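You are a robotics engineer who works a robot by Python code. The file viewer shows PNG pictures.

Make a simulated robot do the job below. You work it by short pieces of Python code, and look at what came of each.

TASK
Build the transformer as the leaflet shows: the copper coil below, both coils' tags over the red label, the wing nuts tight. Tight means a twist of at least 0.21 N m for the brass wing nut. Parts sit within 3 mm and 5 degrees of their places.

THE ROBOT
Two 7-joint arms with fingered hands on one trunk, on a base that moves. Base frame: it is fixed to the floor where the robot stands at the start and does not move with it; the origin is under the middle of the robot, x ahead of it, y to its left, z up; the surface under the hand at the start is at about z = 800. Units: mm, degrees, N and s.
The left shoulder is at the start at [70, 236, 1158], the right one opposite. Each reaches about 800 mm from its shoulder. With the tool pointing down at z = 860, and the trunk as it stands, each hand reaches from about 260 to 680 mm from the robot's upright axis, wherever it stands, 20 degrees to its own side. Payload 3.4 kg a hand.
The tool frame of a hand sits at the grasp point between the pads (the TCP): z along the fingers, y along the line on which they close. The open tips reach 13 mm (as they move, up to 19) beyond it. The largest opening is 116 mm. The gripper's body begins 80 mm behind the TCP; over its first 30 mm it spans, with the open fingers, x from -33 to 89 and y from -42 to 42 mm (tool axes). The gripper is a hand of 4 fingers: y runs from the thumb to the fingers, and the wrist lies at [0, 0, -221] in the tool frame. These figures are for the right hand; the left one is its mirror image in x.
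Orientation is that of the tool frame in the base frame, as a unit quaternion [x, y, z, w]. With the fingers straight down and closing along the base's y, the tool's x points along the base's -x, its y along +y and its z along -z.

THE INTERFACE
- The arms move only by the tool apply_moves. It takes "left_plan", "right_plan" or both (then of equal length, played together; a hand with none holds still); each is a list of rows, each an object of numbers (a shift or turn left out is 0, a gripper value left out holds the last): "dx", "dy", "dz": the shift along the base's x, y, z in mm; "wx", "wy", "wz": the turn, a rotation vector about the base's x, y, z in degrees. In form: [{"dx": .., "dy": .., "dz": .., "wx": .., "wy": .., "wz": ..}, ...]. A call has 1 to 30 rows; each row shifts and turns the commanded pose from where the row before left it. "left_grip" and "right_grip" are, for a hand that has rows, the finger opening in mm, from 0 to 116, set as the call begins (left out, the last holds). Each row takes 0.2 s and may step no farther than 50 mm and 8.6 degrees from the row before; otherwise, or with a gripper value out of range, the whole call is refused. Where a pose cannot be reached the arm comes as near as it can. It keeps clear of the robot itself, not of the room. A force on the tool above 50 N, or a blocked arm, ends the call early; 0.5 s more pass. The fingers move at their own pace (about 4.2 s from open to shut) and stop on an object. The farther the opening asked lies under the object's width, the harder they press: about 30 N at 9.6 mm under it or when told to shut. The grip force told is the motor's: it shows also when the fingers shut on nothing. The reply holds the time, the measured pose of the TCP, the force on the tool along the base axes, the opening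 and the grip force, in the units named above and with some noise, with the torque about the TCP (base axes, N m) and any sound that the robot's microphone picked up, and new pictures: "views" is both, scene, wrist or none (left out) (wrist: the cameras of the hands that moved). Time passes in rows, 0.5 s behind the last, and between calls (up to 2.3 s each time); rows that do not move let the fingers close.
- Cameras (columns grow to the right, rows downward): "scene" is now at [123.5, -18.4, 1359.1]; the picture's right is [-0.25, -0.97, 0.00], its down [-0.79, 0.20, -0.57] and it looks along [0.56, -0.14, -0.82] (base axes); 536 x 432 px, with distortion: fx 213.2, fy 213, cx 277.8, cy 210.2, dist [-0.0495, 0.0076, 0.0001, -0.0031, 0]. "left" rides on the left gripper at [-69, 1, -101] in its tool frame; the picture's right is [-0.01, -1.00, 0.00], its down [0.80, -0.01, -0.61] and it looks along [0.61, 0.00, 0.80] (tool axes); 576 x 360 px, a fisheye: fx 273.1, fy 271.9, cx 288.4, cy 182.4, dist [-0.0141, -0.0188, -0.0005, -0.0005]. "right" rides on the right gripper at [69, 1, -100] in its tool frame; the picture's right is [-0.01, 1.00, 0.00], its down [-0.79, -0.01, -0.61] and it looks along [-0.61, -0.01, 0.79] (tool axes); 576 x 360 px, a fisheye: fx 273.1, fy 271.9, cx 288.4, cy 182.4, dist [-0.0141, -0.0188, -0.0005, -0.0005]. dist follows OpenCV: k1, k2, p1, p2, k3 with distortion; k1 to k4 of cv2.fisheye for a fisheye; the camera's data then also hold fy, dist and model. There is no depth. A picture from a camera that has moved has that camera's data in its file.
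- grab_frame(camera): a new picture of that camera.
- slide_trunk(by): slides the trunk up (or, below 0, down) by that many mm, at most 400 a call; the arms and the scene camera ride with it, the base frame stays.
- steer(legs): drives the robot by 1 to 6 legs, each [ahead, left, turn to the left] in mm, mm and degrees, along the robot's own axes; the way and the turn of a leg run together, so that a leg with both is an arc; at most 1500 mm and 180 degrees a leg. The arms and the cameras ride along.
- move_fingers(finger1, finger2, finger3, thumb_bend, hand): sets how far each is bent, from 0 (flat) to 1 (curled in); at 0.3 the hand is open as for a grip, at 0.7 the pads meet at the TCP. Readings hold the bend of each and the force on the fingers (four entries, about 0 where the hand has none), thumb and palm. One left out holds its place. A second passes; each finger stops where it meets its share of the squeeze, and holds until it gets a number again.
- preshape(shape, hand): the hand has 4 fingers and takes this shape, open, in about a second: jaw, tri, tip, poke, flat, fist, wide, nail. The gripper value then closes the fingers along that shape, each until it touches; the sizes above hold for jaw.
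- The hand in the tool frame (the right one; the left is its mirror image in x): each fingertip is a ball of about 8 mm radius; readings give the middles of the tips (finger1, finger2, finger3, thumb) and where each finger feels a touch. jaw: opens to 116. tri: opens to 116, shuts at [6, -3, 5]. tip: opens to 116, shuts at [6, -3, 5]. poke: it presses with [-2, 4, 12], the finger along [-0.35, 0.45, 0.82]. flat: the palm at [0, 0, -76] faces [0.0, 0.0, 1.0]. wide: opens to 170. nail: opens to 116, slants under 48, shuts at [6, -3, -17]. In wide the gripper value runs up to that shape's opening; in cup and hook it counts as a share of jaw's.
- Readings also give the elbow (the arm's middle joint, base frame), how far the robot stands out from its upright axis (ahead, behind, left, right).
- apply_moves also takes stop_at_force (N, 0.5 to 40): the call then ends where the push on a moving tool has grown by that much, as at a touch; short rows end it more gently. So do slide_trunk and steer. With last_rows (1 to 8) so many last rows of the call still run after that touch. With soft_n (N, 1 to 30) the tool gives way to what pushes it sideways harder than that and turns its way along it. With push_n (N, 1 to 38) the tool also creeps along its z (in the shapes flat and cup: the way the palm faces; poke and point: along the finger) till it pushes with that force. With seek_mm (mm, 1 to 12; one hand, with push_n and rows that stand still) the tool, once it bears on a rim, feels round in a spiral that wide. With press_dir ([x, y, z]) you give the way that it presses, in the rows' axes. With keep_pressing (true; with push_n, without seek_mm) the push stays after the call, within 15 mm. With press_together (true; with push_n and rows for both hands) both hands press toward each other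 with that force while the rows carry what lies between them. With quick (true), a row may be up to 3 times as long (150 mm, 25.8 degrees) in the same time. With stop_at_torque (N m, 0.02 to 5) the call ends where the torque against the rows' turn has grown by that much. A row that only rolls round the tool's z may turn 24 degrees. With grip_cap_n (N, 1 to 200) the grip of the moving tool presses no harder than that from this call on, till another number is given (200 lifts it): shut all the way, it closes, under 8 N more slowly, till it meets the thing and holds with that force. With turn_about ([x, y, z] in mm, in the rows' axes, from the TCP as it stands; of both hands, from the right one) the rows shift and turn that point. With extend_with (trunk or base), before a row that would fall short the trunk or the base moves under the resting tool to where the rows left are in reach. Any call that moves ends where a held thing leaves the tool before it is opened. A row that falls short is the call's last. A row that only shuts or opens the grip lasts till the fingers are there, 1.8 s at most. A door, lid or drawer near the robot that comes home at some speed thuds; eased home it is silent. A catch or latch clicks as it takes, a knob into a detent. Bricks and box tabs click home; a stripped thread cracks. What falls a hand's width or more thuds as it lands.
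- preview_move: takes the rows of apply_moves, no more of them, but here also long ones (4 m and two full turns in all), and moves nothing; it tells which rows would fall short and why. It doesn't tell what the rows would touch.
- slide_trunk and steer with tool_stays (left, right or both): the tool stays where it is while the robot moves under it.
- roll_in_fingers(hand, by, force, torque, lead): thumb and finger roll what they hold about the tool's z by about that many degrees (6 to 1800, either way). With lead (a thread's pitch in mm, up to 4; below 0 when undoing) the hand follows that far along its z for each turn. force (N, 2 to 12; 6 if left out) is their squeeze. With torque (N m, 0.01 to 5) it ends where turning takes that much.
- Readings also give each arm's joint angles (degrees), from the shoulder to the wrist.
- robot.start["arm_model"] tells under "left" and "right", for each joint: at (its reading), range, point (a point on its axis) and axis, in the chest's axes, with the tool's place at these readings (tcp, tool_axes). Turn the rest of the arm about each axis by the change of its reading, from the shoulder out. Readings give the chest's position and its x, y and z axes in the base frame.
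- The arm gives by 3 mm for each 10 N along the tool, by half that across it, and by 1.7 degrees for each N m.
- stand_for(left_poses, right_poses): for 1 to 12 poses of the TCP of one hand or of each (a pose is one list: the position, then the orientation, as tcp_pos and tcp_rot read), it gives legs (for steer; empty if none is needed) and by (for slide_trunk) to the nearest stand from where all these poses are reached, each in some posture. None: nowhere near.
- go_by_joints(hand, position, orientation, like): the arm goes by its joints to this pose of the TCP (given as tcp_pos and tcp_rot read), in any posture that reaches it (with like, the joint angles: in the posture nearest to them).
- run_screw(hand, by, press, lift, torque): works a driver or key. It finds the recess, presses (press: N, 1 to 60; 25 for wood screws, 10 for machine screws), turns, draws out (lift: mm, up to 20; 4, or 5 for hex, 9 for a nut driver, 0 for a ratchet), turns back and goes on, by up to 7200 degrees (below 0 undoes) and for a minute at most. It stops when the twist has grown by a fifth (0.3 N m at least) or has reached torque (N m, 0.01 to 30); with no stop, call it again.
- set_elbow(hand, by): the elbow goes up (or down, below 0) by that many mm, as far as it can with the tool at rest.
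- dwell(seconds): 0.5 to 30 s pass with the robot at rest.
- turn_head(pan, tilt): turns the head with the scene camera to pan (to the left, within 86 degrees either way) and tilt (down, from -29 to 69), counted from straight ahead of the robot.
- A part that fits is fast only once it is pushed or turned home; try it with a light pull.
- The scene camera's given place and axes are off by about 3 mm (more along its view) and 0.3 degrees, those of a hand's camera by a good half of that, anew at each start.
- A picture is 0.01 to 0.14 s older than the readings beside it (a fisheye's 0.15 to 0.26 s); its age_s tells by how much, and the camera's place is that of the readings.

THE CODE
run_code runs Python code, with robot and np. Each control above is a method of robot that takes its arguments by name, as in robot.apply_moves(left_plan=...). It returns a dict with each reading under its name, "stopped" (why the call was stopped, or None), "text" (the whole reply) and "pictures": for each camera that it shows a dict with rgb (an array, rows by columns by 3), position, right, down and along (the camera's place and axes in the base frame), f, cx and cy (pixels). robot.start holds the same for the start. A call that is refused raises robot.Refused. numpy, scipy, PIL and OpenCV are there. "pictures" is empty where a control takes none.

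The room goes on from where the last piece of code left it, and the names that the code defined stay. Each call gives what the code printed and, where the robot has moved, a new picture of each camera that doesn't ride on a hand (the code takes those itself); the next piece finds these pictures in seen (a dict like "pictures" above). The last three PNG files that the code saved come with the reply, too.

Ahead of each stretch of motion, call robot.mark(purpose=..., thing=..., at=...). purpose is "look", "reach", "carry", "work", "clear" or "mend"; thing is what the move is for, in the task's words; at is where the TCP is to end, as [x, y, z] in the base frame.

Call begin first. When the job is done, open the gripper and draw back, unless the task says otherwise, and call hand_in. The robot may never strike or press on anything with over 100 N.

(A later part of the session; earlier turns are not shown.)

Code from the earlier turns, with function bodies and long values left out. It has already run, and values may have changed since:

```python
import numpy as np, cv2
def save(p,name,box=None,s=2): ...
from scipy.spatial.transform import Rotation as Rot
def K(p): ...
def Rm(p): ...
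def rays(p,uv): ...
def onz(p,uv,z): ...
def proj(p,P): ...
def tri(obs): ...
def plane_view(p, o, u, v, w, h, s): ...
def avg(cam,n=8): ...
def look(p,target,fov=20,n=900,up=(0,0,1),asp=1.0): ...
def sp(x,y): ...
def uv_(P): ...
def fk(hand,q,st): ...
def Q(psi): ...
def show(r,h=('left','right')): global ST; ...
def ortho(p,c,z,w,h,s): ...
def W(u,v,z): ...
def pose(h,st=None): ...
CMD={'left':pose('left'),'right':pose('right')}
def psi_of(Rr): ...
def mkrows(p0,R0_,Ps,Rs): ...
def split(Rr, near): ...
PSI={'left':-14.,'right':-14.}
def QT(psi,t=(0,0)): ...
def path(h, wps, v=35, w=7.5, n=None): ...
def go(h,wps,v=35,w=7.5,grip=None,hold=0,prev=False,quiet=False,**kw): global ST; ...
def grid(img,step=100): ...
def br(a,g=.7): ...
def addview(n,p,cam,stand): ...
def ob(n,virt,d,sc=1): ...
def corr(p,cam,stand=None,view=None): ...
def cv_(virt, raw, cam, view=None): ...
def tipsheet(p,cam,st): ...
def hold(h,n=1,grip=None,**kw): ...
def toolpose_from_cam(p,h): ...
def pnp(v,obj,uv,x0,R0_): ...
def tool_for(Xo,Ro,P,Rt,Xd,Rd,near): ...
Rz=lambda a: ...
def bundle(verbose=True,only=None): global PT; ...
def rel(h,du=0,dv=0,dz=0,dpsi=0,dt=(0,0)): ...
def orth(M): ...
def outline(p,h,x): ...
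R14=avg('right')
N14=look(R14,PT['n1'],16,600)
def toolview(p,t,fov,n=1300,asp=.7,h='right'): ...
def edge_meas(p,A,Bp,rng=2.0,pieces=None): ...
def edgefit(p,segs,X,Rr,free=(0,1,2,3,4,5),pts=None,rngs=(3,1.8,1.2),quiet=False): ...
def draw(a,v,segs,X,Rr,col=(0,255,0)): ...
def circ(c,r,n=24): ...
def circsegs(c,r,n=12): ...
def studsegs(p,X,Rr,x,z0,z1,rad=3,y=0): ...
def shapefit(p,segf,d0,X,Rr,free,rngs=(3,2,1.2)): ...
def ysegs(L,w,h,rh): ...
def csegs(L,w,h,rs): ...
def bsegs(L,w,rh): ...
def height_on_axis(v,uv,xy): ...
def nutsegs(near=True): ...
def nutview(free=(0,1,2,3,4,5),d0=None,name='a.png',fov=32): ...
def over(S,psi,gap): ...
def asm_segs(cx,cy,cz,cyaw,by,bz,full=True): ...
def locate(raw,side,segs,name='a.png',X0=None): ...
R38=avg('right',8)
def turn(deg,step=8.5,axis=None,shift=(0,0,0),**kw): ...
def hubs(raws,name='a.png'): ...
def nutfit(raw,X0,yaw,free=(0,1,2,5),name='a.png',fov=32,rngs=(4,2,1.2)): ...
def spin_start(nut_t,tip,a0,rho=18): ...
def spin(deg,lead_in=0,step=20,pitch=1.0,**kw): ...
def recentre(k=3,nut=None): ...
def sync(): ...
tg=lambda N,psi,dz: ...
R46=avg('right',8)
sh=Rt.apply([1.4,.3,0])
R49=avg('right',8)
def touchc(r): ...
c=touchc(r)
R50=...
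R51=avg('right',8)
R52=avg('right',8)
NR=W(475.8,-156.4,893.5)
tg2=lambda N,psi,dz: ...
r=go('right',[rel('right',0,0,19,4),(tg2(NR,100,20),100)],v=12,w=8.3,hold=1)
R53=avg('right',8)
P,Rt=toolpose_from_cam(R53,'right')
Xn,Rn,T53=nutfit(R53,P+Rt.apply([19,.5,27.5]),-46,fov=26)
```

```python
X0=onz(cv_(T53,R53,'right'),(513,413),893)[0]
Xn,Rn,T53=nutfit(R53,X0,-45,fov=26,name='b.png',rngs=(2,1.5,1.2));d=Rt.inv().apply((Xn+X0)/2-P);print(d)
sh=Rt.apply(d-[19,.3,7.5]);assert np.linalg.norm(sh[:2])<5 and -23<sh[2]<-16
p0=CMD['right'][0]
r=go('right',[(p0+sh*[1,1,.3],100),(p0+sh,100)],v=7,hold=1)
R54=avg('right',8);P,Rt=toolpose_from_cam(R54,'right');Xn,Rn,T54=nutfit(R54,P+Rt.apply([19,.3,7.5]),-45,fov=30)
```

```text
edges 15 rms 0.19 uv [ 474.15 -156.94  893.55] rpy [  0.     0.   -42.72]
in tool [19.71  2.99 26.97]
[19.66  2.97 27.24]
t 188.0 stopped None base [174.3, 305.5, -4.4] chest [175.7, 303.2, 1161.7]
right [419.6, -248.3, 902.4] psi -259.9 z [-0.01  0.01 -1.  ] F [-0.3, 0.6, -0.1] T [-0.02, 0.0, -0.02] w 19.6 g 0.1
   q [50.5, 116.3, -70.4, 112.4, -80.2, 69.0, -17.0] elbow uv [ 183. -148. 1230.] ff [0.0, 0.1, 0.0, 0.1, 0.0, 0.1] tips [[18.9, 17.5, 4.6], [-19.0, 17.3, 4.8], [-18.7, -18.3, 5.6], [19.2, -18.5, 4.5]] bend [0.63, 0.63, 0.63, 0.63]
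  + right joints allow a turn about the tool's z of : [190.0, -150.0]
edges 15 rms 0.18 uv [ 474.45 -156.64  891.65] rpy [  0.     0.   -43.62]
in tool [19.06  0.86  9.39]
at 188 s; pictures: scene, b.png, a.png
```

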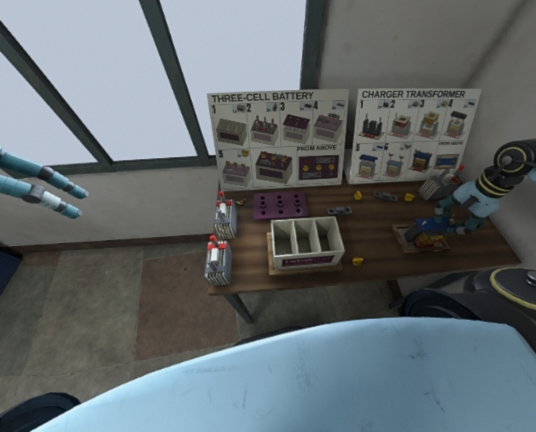

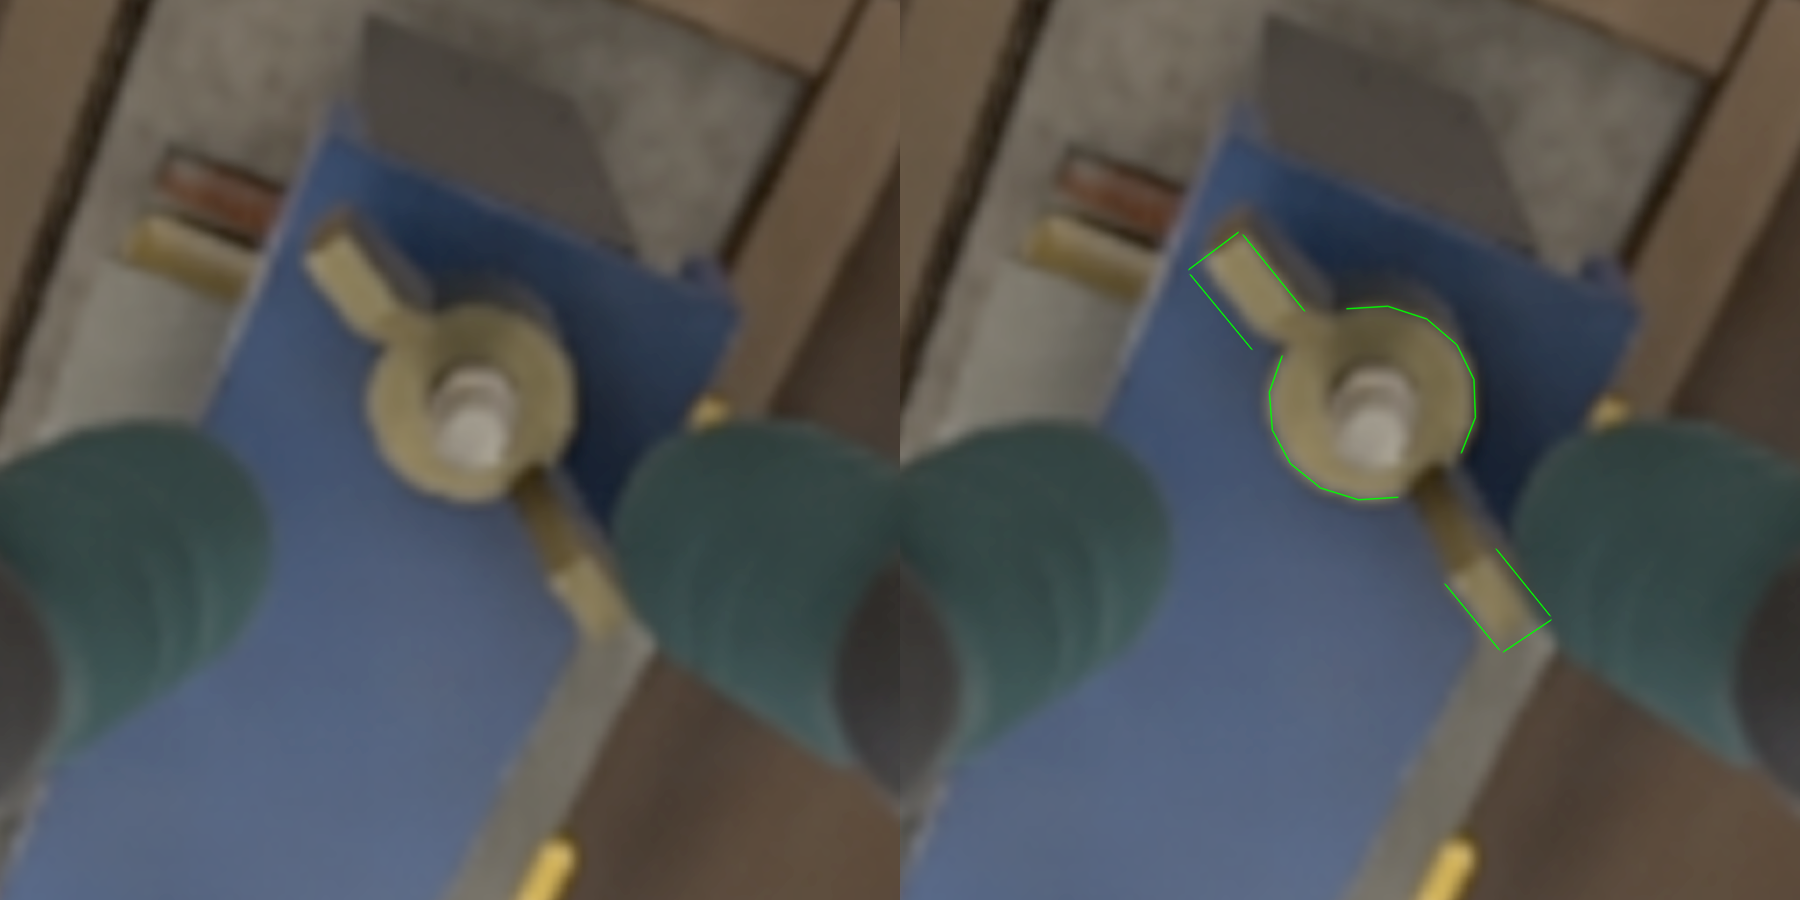

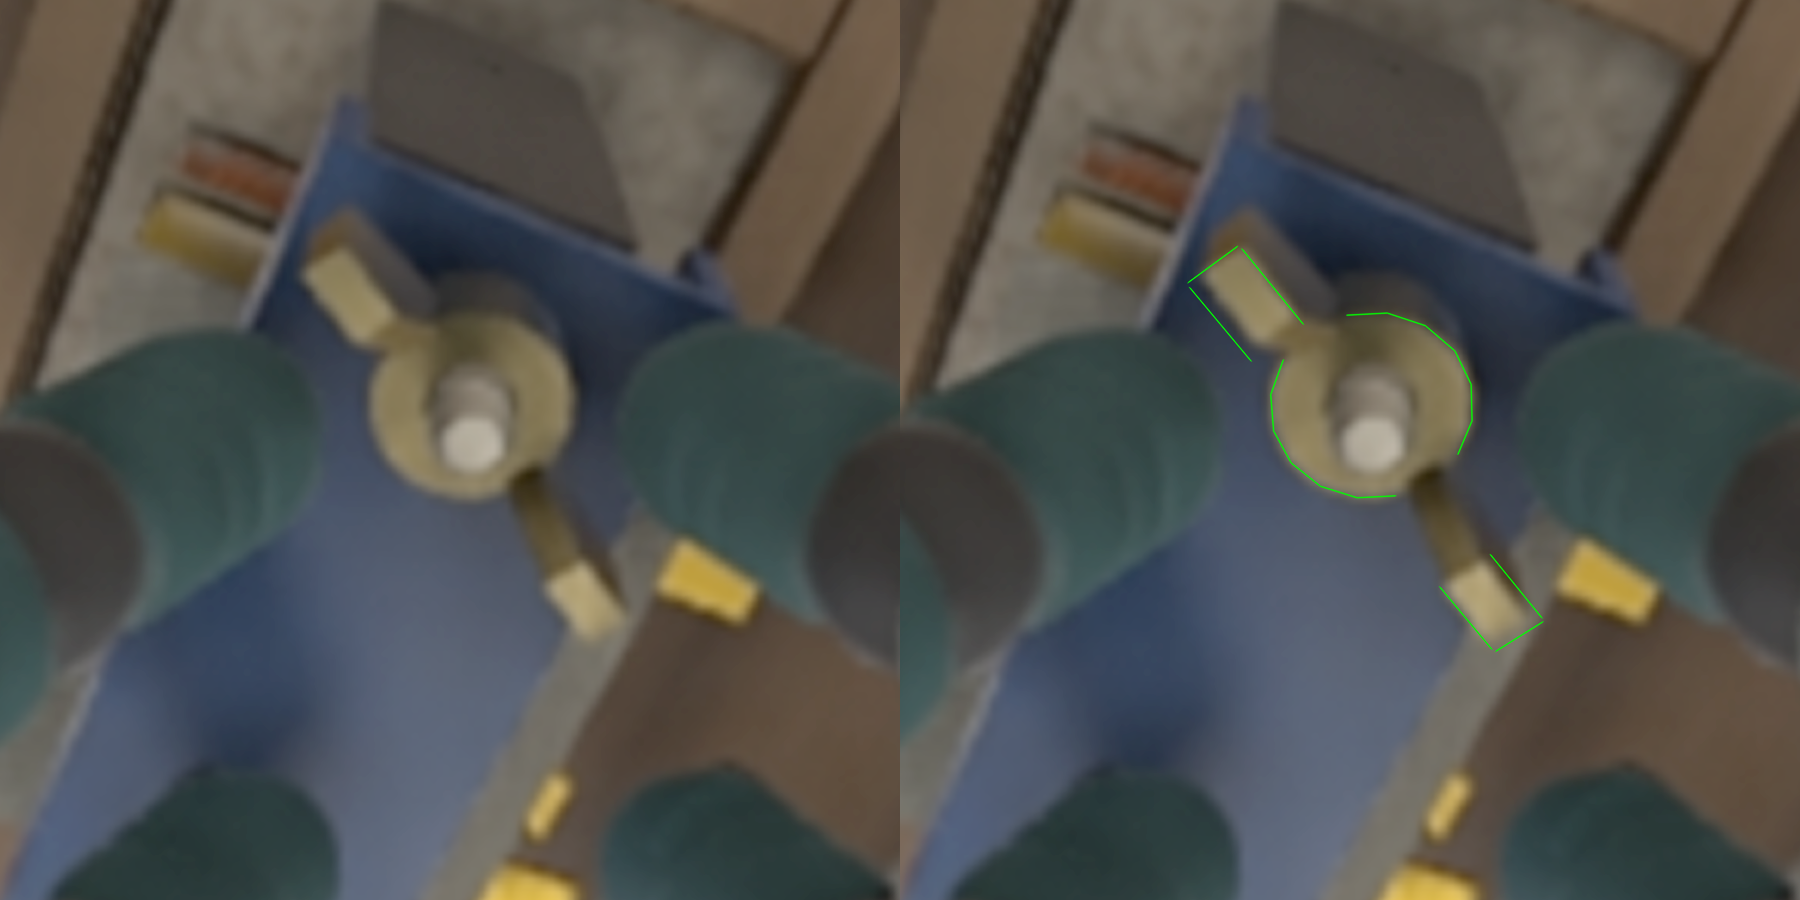

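```python
r=robot.apply_moves(right_plan=[dict(dz=-1.0)]+[dict(dx=0)]*4,right_grip=0,grip_cap_n=14);show(r,'right');sync()
robot.mark(purpose='work',thing='wing nut',at=[float(x) for x in W(469,-139,901)])
def nut_torque(r,ax=(19,.7,0)):
    rr=Rot.from_quat(r['right_tcp_rot']).apply(ax)/1000;F=np.array(r.get('right_mean force',r['right_force']))
    t=r['right_torque'][2]-np.cross(rr,F)[2];print('torque about nut %.3f'%t);return t
R55=avg('right',6)
r=turn(-39,step=3,axis=[19,.7,0],stop_at_torque=0.3,hold=3);nut_torque(r)
R56=avg('right',6)
def hubs2(raws,name='a.png'): save(br(np.hstack([toolview(q,[19,.7,8],24,560,asp=1.1)['rgb'] for q in raws]),.6),name,s=1)
hubs2([R54,R55,R56])
```

```text
t 189.6 stopped None base [174.3, 305.5, -4.4] chest [174.5, 305.9, 1161.5]
right [418.9, -248.7, 904.6] psi -260.2 z [-0.01 -0.   -1.  ] F [-1.6, -1.4, 6.6] T [-0.13, 0.02, -0.11] w 5.1 g 12.6
   q [50.5, 116.4, -70.3, 112.5, -80.4, 68.9, -16.7] elbow uv [ 183. -149. 1228.] ff [16.6, 0.0, 0.0, 0.1, 17.2, 0.0] tips [[18.5, 6.1, 2.0], [-18.9, 5.4, 4.5], [-18.9, -4.3, 4.6], [18.8, -6.1, 2.1]] bend [0.72, 0.71, 0.72, 0.68]
  + left_mean force : [0.04, -0.12, 0.27]
  + right_mean force : [-0.32, -0.86, 1.86]
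  + right_touch : [[20.9, 6.4, 11.2], None, None, [17.8, -6.9, 9.8]]
  + right joints allow a turn about the tool's z of : [190.0, -150.0]
t 192.8 stopped stopped in row 8 (right hand): the torque grew by the amount asked; the commanded pose is now the measured one base [174.3, 305.6, -4.4] chest [175.0, 305.6, 1161.2]
right [425.3, -250.5, 904.1] psi 79.0 z [-0.01 -0.01 -1.  ] F [-1.9, 2.3, 2.9] T [-0.05, 0.06, 0.16] w 4.3 g 14.0
   q [48.4, 115.4, -67.9, 111.8, -80.8, 69.1, 5.2] elbow uv [ 190. -149. 1231.] ff [20.5, 0.0, 0.0, 0.1, 18.1, 0.1] tips [[18.7, 6.7, 3.6], [-18.9, 5.4, 4.5], [-19.4, -5.3, 3.7], [17.0, -6.9, 2.1]] bend [0.71, 0.71, 0.72, 0.68]
  + right_touch : [[15.1, 7.6, 10.5], None, None, [20.8, -7.1, 6.7]]
  + right joints allow a turn about the tool's z of : [170.0, -170.0]
  + stopped in row 8 (right hand) : the torque grew by the amount asked; the commanded pose is now the measured one
PSI 78.9657280420239
torque about nut 0.205
at 193 s; pictures: scene, a.png
```

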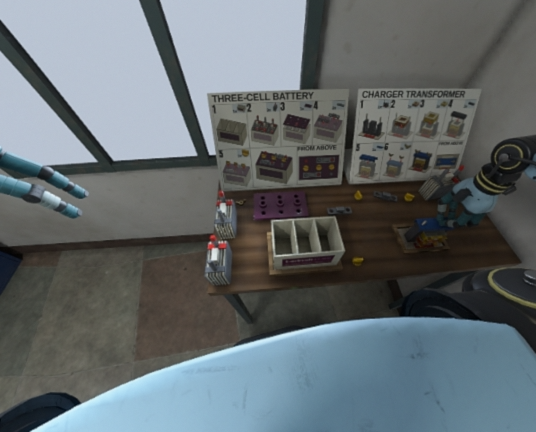

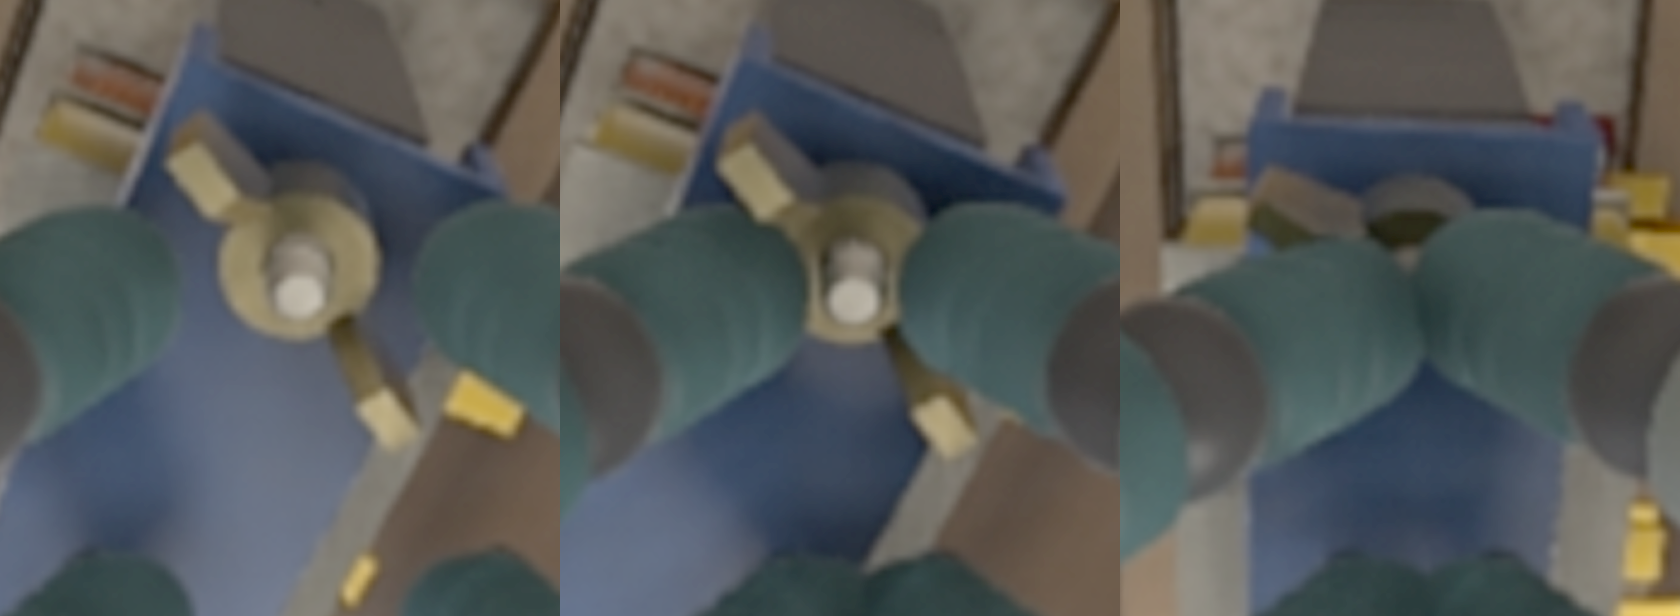

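```python
robot.mark(purpose='mend',thing='wing nut',at=[float(x) for x in W(469,-139,901)])
r=turn(20,step=5,axis=[19,.7,0],right_grip=12,hold=1)
R57=avg('right',8);P,Rt=toolpose_from_cam(R57,'right');Xn,Rn,T57=nutfit(R57,P+Rt.apply([19,.7,10]),-44,fov=30,name='b.png',rngs=(3,1.5,1.2))
hubs2([R54,R56,R57])
```

```text
t 194.2 stopped None base [174.3, 305.5, -4.4] chest [175.8, 304.9, 1160.5]
right [421.3, -251.9, 902.9] psi -261.1 z [-0.   -0.01 -1.  ] F [0.8, 0.5, 0.3] T [-0.01, -0.02, -0.05] w 12.1 g 0.0
   q [48.8, 116.6, -69.0, 112.4, -80.3, 68.2, -15.6] elbow uv [ 183. -147. 1234.] ff [0.0, 0.0, 0.0, 0.1, 0.0, 0.1] tips [[19.3, 14.1, 5.0], [-18.7, 13.5, 3.7], [-18.9, -14.5, 5.0], [19.8, -14.1, 4.2]] bend [0.65, 0.66, 0.66, 0.66]
  + right joints allow a turn about the tool's z of : [190.0, -150.0]
PSI 98.92169651703307
edges 12 rms 0.36 uv [ 476.47 -161.58  898.82] rpy [  0.     0.   -48.96]
in tool [21.14  0.73  3.92]
at 194 s; pictures: scene, b.png, a.png
```

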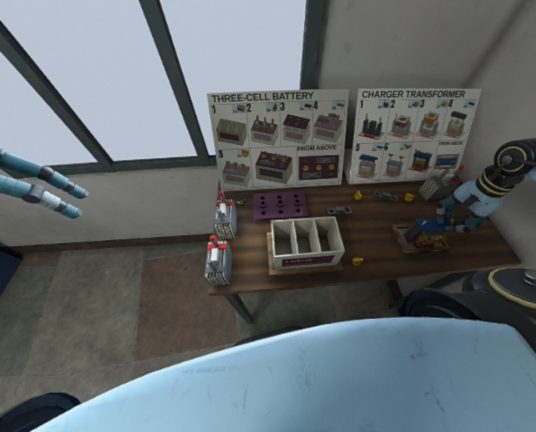

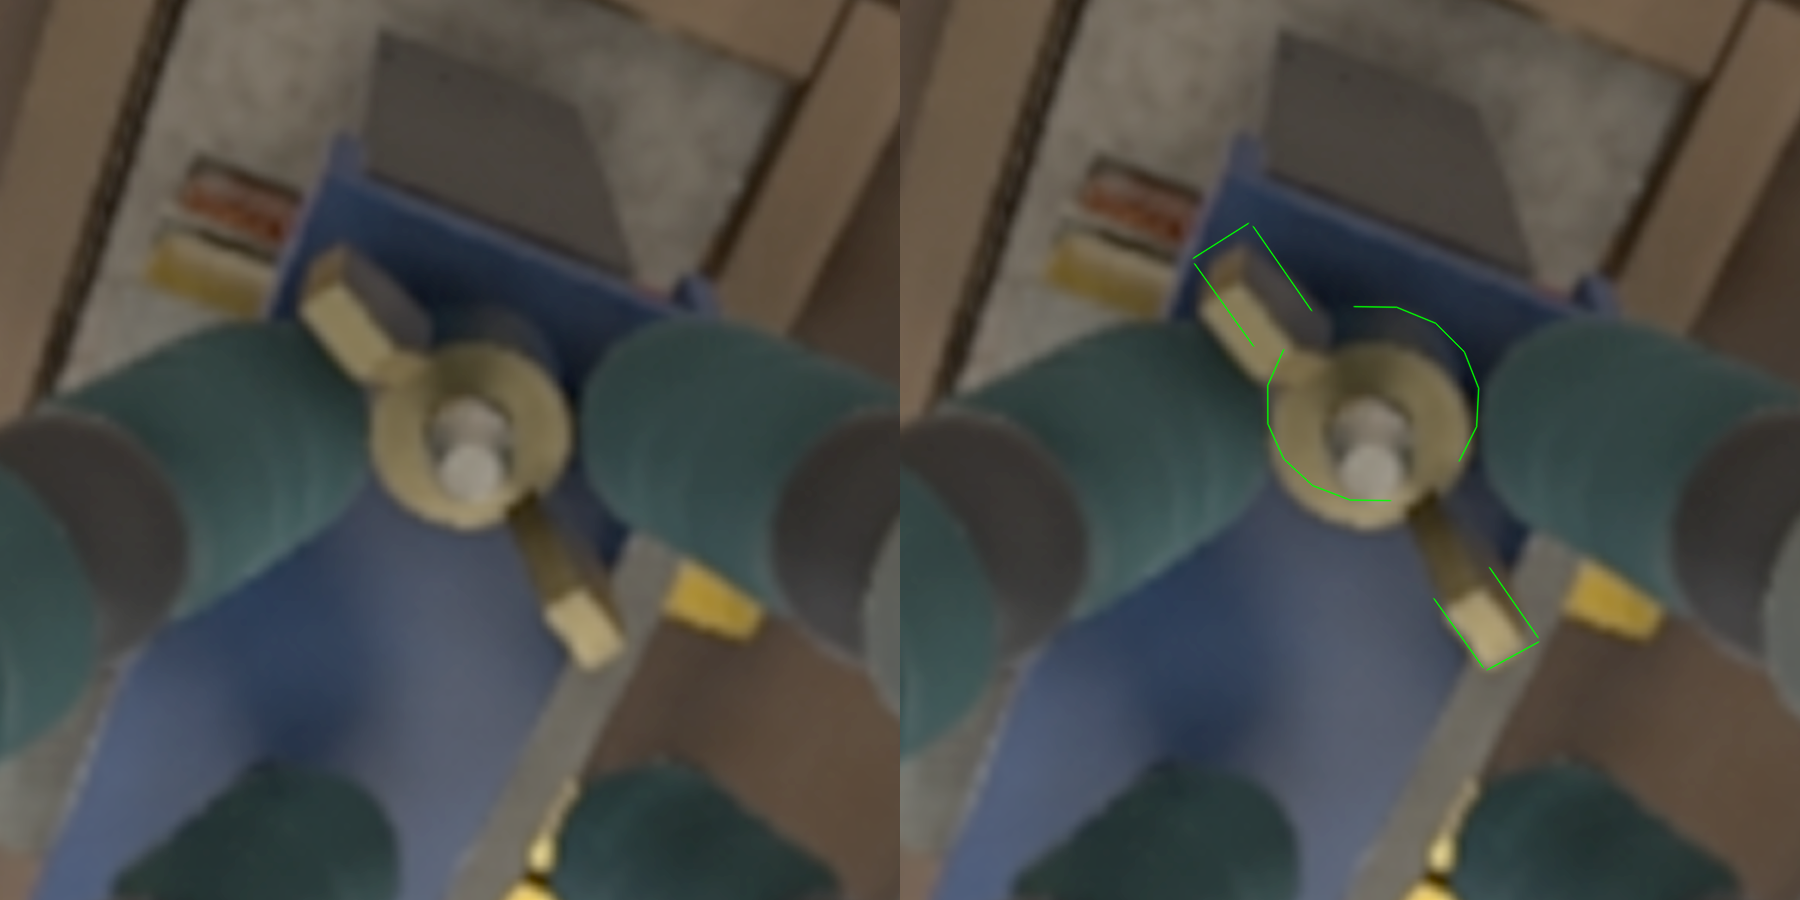

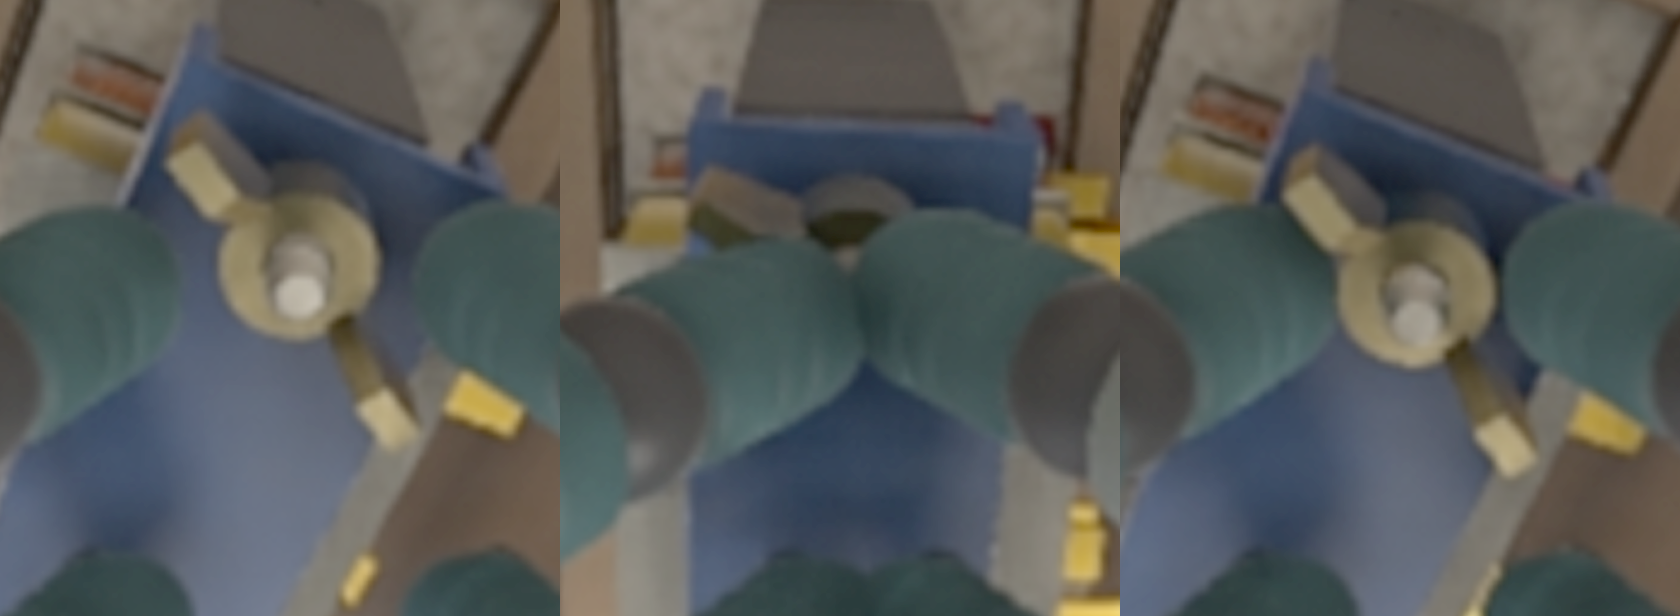

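```python
X0=onz(cv_(T57,R57,'right'),(471,436),892.5)[0]
Xn,Rn,_=nutfit(R57,X0,-44,fov=30,name='b.png',rngs=(1.5,1.2,1.2));d=Rt.inv().apply((Xn+X0)/2-P);print(d)
sh=Rt.apply(d-[19.2,.3,9]);assert np.linalg.norm(sh)<4.5
r=turn(-8,step=4,axis=[19.2,.3,0],shift=sh)
r=turn(-40,step=2.5,axis=[19.2,.3,0],stop_at_torque=0.3,hold=3);nut_torque(r)
R58=avg('right',6);hubs2([R54,R57,R58])
```

```text
edges 15 rms 0.17 uv [ 474.69 -157.06  893.07] rpy [  0.     0.   -44.02]
in tool [16.24  0.61  9.62]
[16.13  0.65  9.91]
t 195.0 stopped None base [174.3, 305.5, -4.4] chest [175.8, 305.0, 1160.6]
right [421.6, -247.3, 902.3] psi -269.0 z [-0.01 -0.01 -1.  ] F [-0.6, -0.4, -0.1] T [-0.01, -0.01, -0.04] w 11.3 g 0.1
   q [48.0, 116.4, -68.4, 112.9, -80.4, 68.1, -6.9] elbow uv [ 186. -146. 1235.] ff [0.1, 0.0, 0.0, 0.0, 0.2, 0.0] tips [[19.3, 14.1, 5.0], [-18.7, 13.5, 3.7], [-18.9, -14.5, 5.0], [19.8, -14.1, 4.2]] bend [0.66, 0.66, 0.66, 0.66]
  + right_touch : [None, None, None, [20.5, -7.0, 8.3]]
  + right joints allow a turn about the tool's z of : [180.0, -160.0]
PSI 90.97246513253305
t 197.8 stopped stopped in row 11 (right hand): the torque grew by the amount asked; the commanded pose is now the measured one base [174.3, 305.6, -4.4] chest [176.9, 304.7, 1161.4]
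right [430.0, -249.2, 902.8] psi 67.0 z [-0.01 -0.   -1.  ] F [-0.3, -0.3, -0.4] T [0.02, -0.06, 0.29] w 12.1 g 0.0
   q [48.2, 114.6, -67.7, 111.3, -80.7, 69.2, 17.1] elbow uv [ 192. -148. 1228.] ff [10.6, 0.0, 0.1, 0.1, 10.7, 0.0] tips [[19.2, 15.8, 5.2], [-18.7, 13.5, 3.7], [-18.9, -14.5, 5.0], [18.1, -15.6, 4.6]] bend [0.64, 0.66, 0.66, 0.66]
  + right_touch : [[14.2, 14.1, 5.5], None, None, [23.0, -12.3, 5.4]]
  + right joints allow a turn about the tool's z of : [150.0, -190.0]
  + stopped in row 11 (right hand) : the torque grew by the amount asked; the commanded pose is now the measured one
PSI 66.9988001566951
torque about nut 0.293
at 198 s; pictures: scene, b.png, a.png
```

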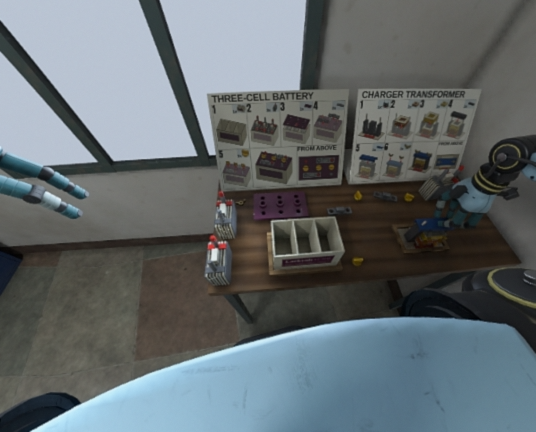

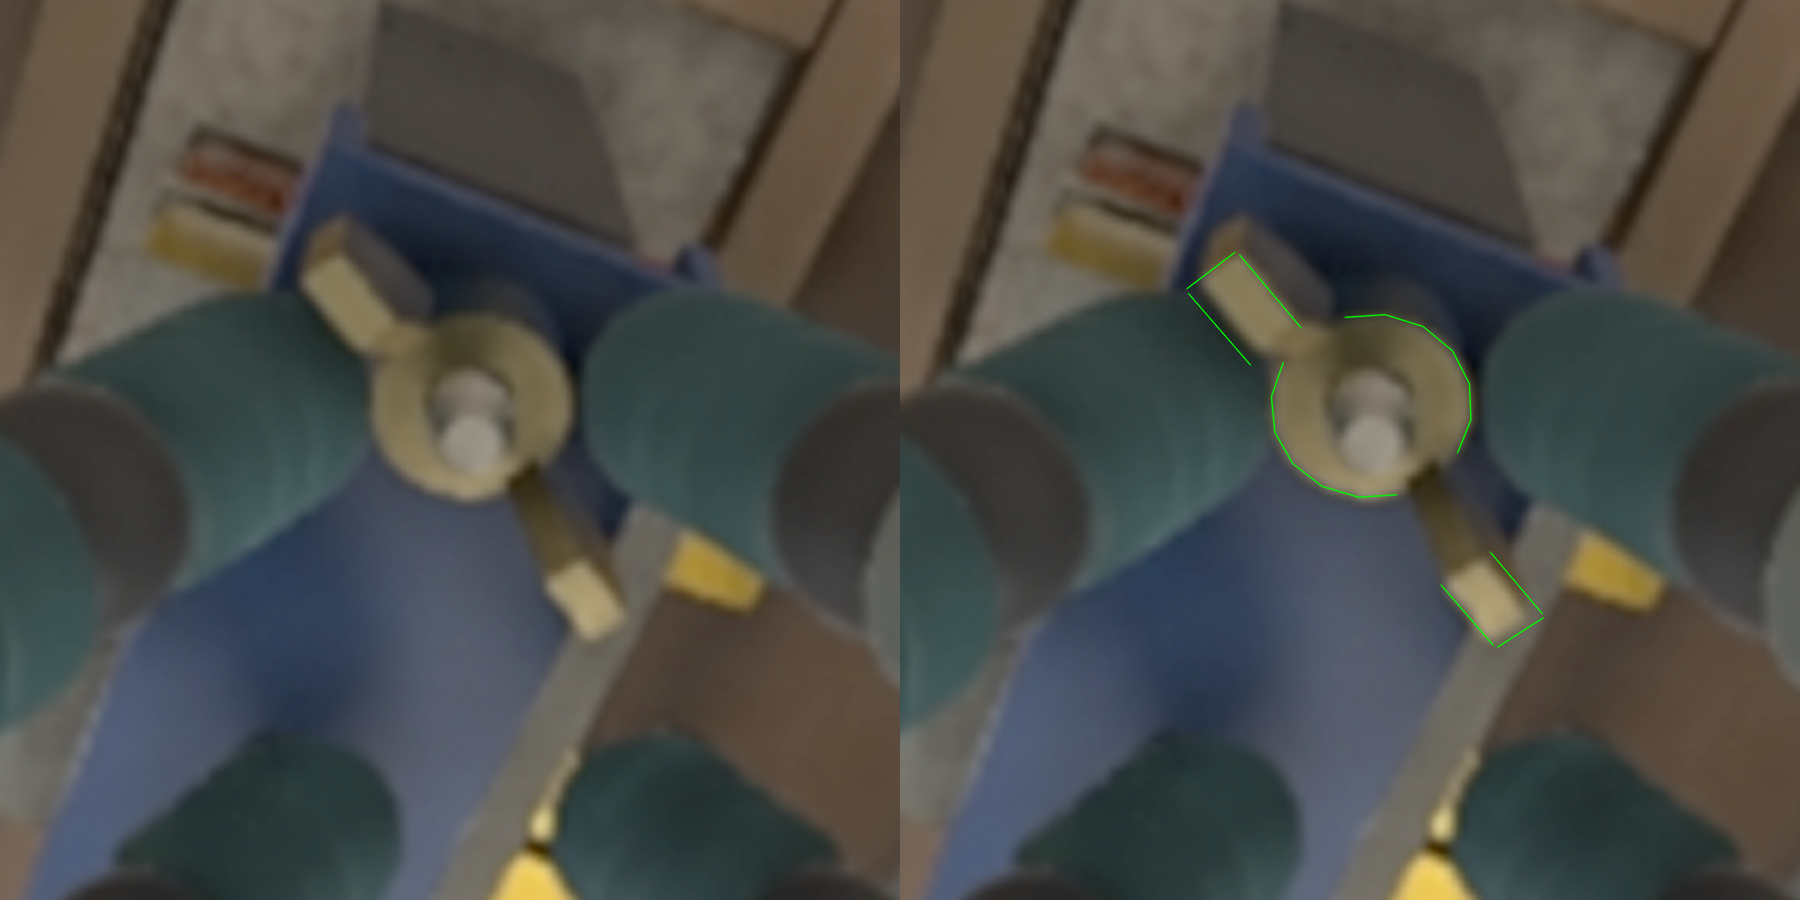

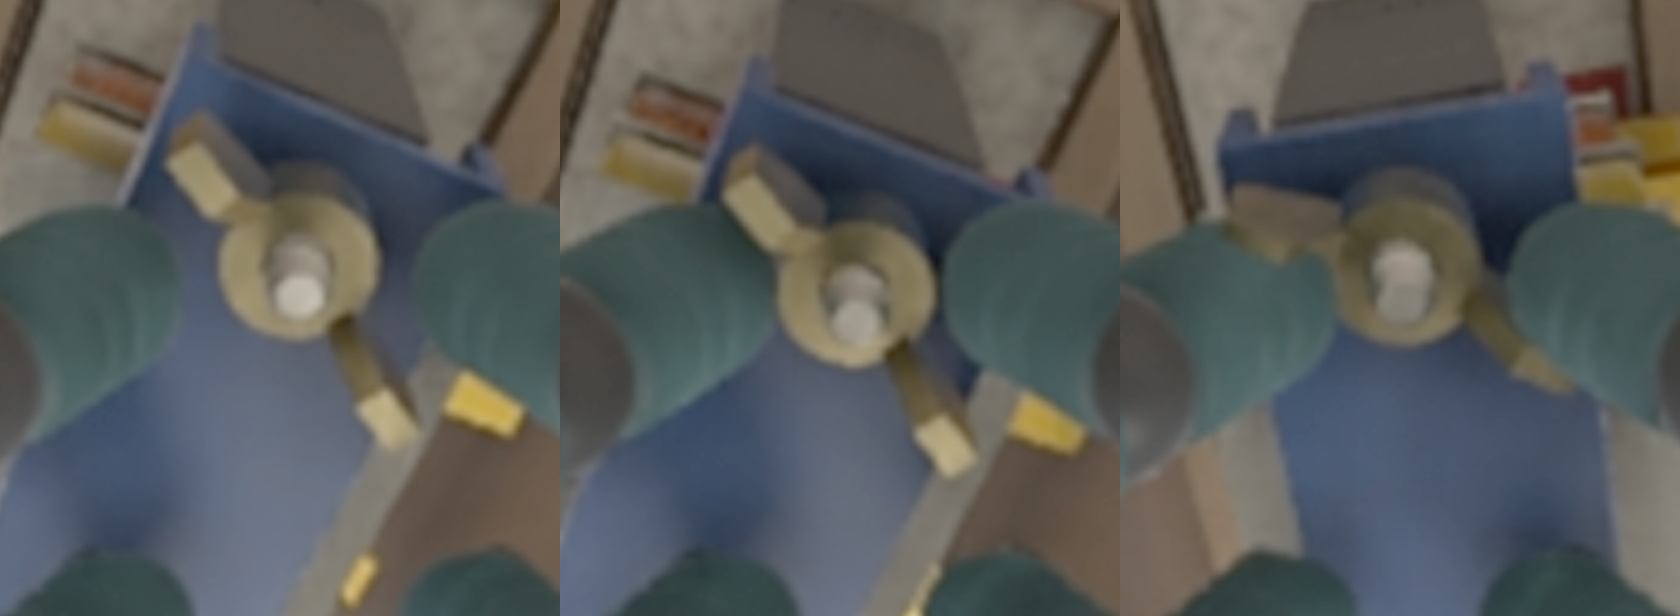

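```python
r=turn(-10,step=2.5,axis=[19.2,.3,0],stop_at_torque=0.1,hold=3);nut_torque(r)
R59=avg('right',6);hubs2([R57,R58,R59])
```

```text
t 199.8 stopped stopped in row 5 (right hand): the torque grew by the amount asked; the commanded pose is now the measured one base [174.3, 305.5, -4.4] chest [176.6, 305.1, 1161.5]
right [432.9, -250.2, 903.5] psi 58.3 z [-0. -0. -1.] F [-0.2, 2.3, -0.6] T [0.03, 0.0, 0.36] w 12.0 g 0.1
   q [47.5, 114.1, -67.1, 110.4, -80.1, 69.1, 25.5] elbow uv [ 191. -149. 1231.] ff [14.4, 0.0, 0.0, 0.1, 15.1, 0.0] tips [[19.3, 15.3, 5.0], [-18.7, 13.5, 3.7], [-18.9, -14.5, 5.0], [19.1, -14.7, 5.2]] bend [0.65, 0.66, 0.66, 0.66]
  + right_touch : [[13.7, 13.2, 5.5], None, None, [23.2, -12.3, 4.8]]
  + right joints allow a turn about the tool's z of : [150.0, -190.0]
  + stopped in row 5 (right hand) : the torque grew by the amount asked; the commanded pose is now the measured one
PSI 58.309620747651564
torque about nut 0.387
at 200 s; pictures: scene, a.png
```

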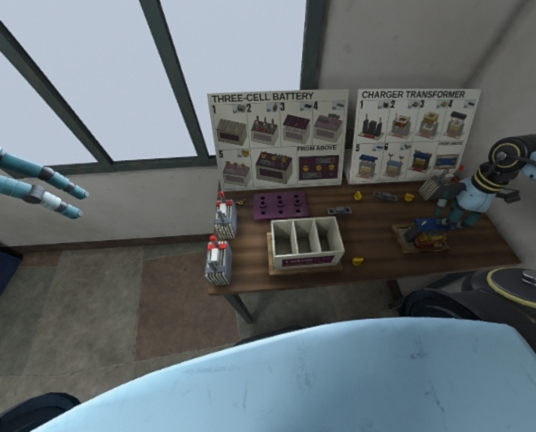

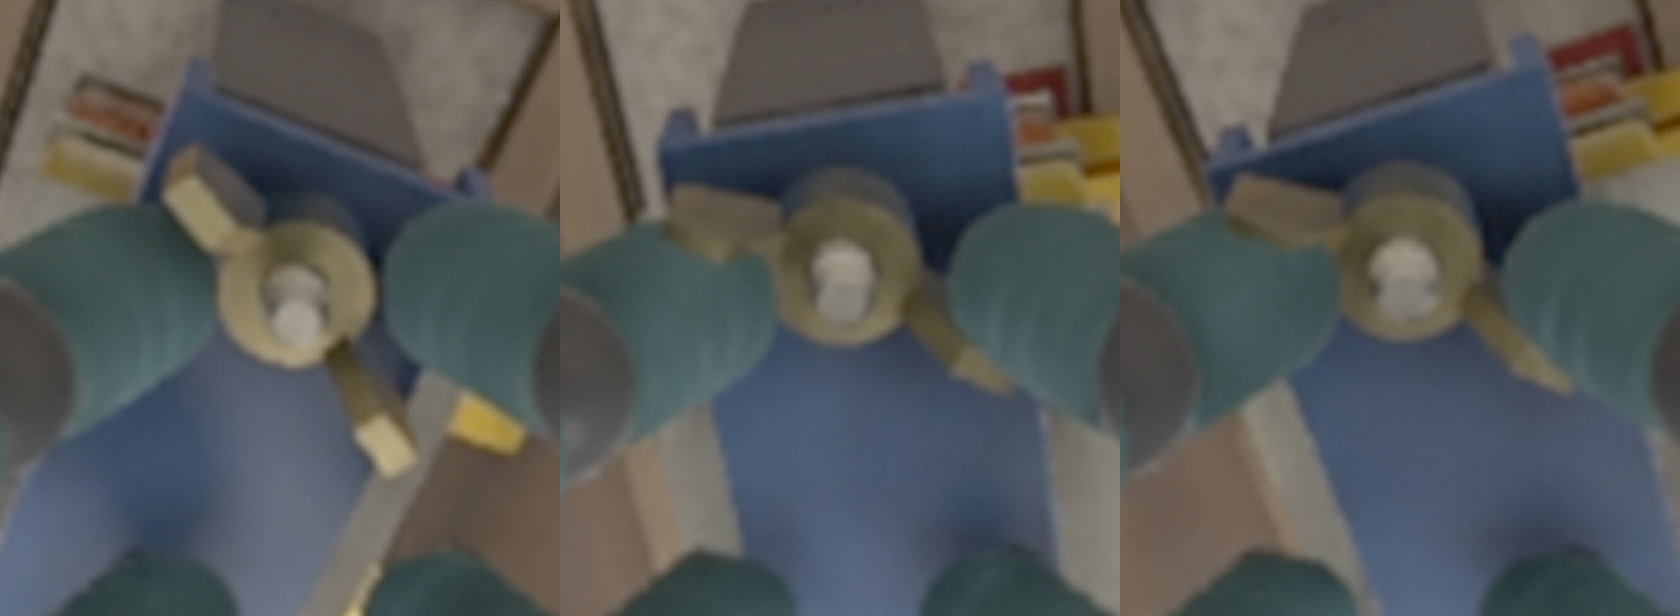

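```python
Nc=cv_(N14,R14,'right','R14');w=onz(Nc,(398,172),816.5)[0]-onz(Nc,(281,286),808)[0];print(uv_(onz(Nc,(281,286),808)),np.degrees(np.arctan2(w[1],w[0]))+180)
robot.mark(purpose='clear',thing='wing nut',at=[float(x) for x in W(478,-138,930)])
r=turn(15,step=5,axis=[19.2,.3,0],right_grip=17);sync()
N1=W(640.6,426,808)
wps=[rel('right',0,0,24),(W(520,-40,940),80),(W(620,300,935),102),(N1+W(2,-8,92),109),(N1+[0,0,72],110)]
go('right',wps+[(N1+[0,0,9],110)],prev=True)
```

```text
[[642.6  424.17 808.  ]] 95.30803539376387
t 201.0 stopped None base [174.3, 305.5, -4.4] chest [176.6, 304.5, 1161.5]
right [428.3, -248.8, 903.4] psi 72.7 z [-0.01 -0.   -1.  ] F [-1.1, -0.6, -0.9] T [0.02, -0.01, 0.02] w 16.5 g 0.0
   q [47.6, 115.1, -67.6, 111.5, -80.0, 68.8, 11.3] elbow uv [ 190. -150. 1236.] ff [1.7, 0.1, 0.0, 0.1, 1.0, 0.0] tips [[20.1, 12.1, 2.6], [-18.8, 16.1, 5.1], [-18.0, -15.6, 4.4], [18.9, -15.2, 3.7]] bend [0.68, 0.64, 0.64, 0.64]
  + right_touch : [[12.8, 8.0, 3.7], None, None, [23.3, -9.7, 5.5]]
  + right joints allow a turn about the tool's z of : [160.0, -180.0]
PSI 72.68621480346377
22 every row is in reach
right fingertips at the last pose, as now bent (base frame): [[719.0, 237.0, 814.0], [702.0, 271.0, 812.0], [732.0, 282.0, 812.0], [744.0, 246.0, 813.0]]
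at 201 s; pictures: scene
```

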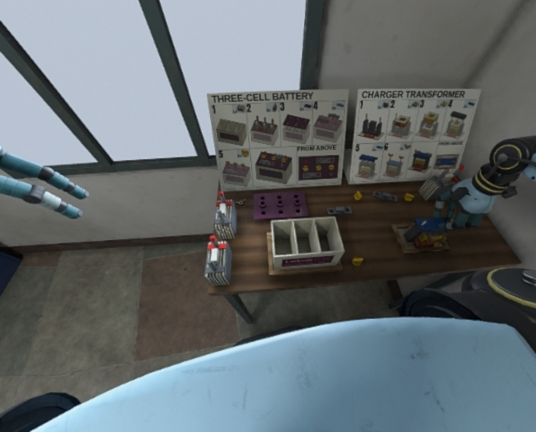

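```python
robot.mark(purpose='reach',thing='second wing nut',at=[float(x) for x in N1+[0,0,9]])
p0,Rc_=CMD['right'];axp=p0+Rc_.apply([19.2,.3,0])
wps=[(axp-Q(81).apply([19.2,.3,0])+[0,0,4],81),(axp-Q(83).apply([19.2,.3,0])+[0,0,24],83),(W(520,-40,940),86),(W(620,300,935),102),(N1+W(2,-8,95),106),(N1+[0,0,76],106)]
r=go('right',wps,v=28,hold=1)
R60=avg('right',8);save(br(R60['rgb']),'b.png');T60=look(R60,N1+W(-10,5,10),50,1200,up=-R60['down'],asp=.9);save(br(T60['rgb']),'a.png',s=1)
```

```text
t 207.5 stopped None base [174.3, 305.5, -4.4] chest [178.0, 306.0, 1161.3]
right [723.4, 256.2, 880.8] psi -254.1 z [ 0.01  0.   -1.  ] F [-0.4, 0.7, 0.1] T [0.03, 0.01, 0.02] w 16.0 g 0.2
   q [74.4, 4.8, -74.2, 59.2, -111.0, 93.5, 31.3] elbow uv [ 465.  166. 1096.] ff [0.0, 0.0, 0.1, 0.0, 0.0, 0.0] tips [[18.2, 16.8, 4.7], [-18.8, 16.1, 5.1], [-18.0, -15.6, 4.4], [18.5, -16.4, 5.4]] bend [0.64, 0.64, 0.64, 0.65]
  + right joints allow a turn about the tool's z of : [160.0, -200.0]
at 208 s; pictures: scene, b.png, a.png
```

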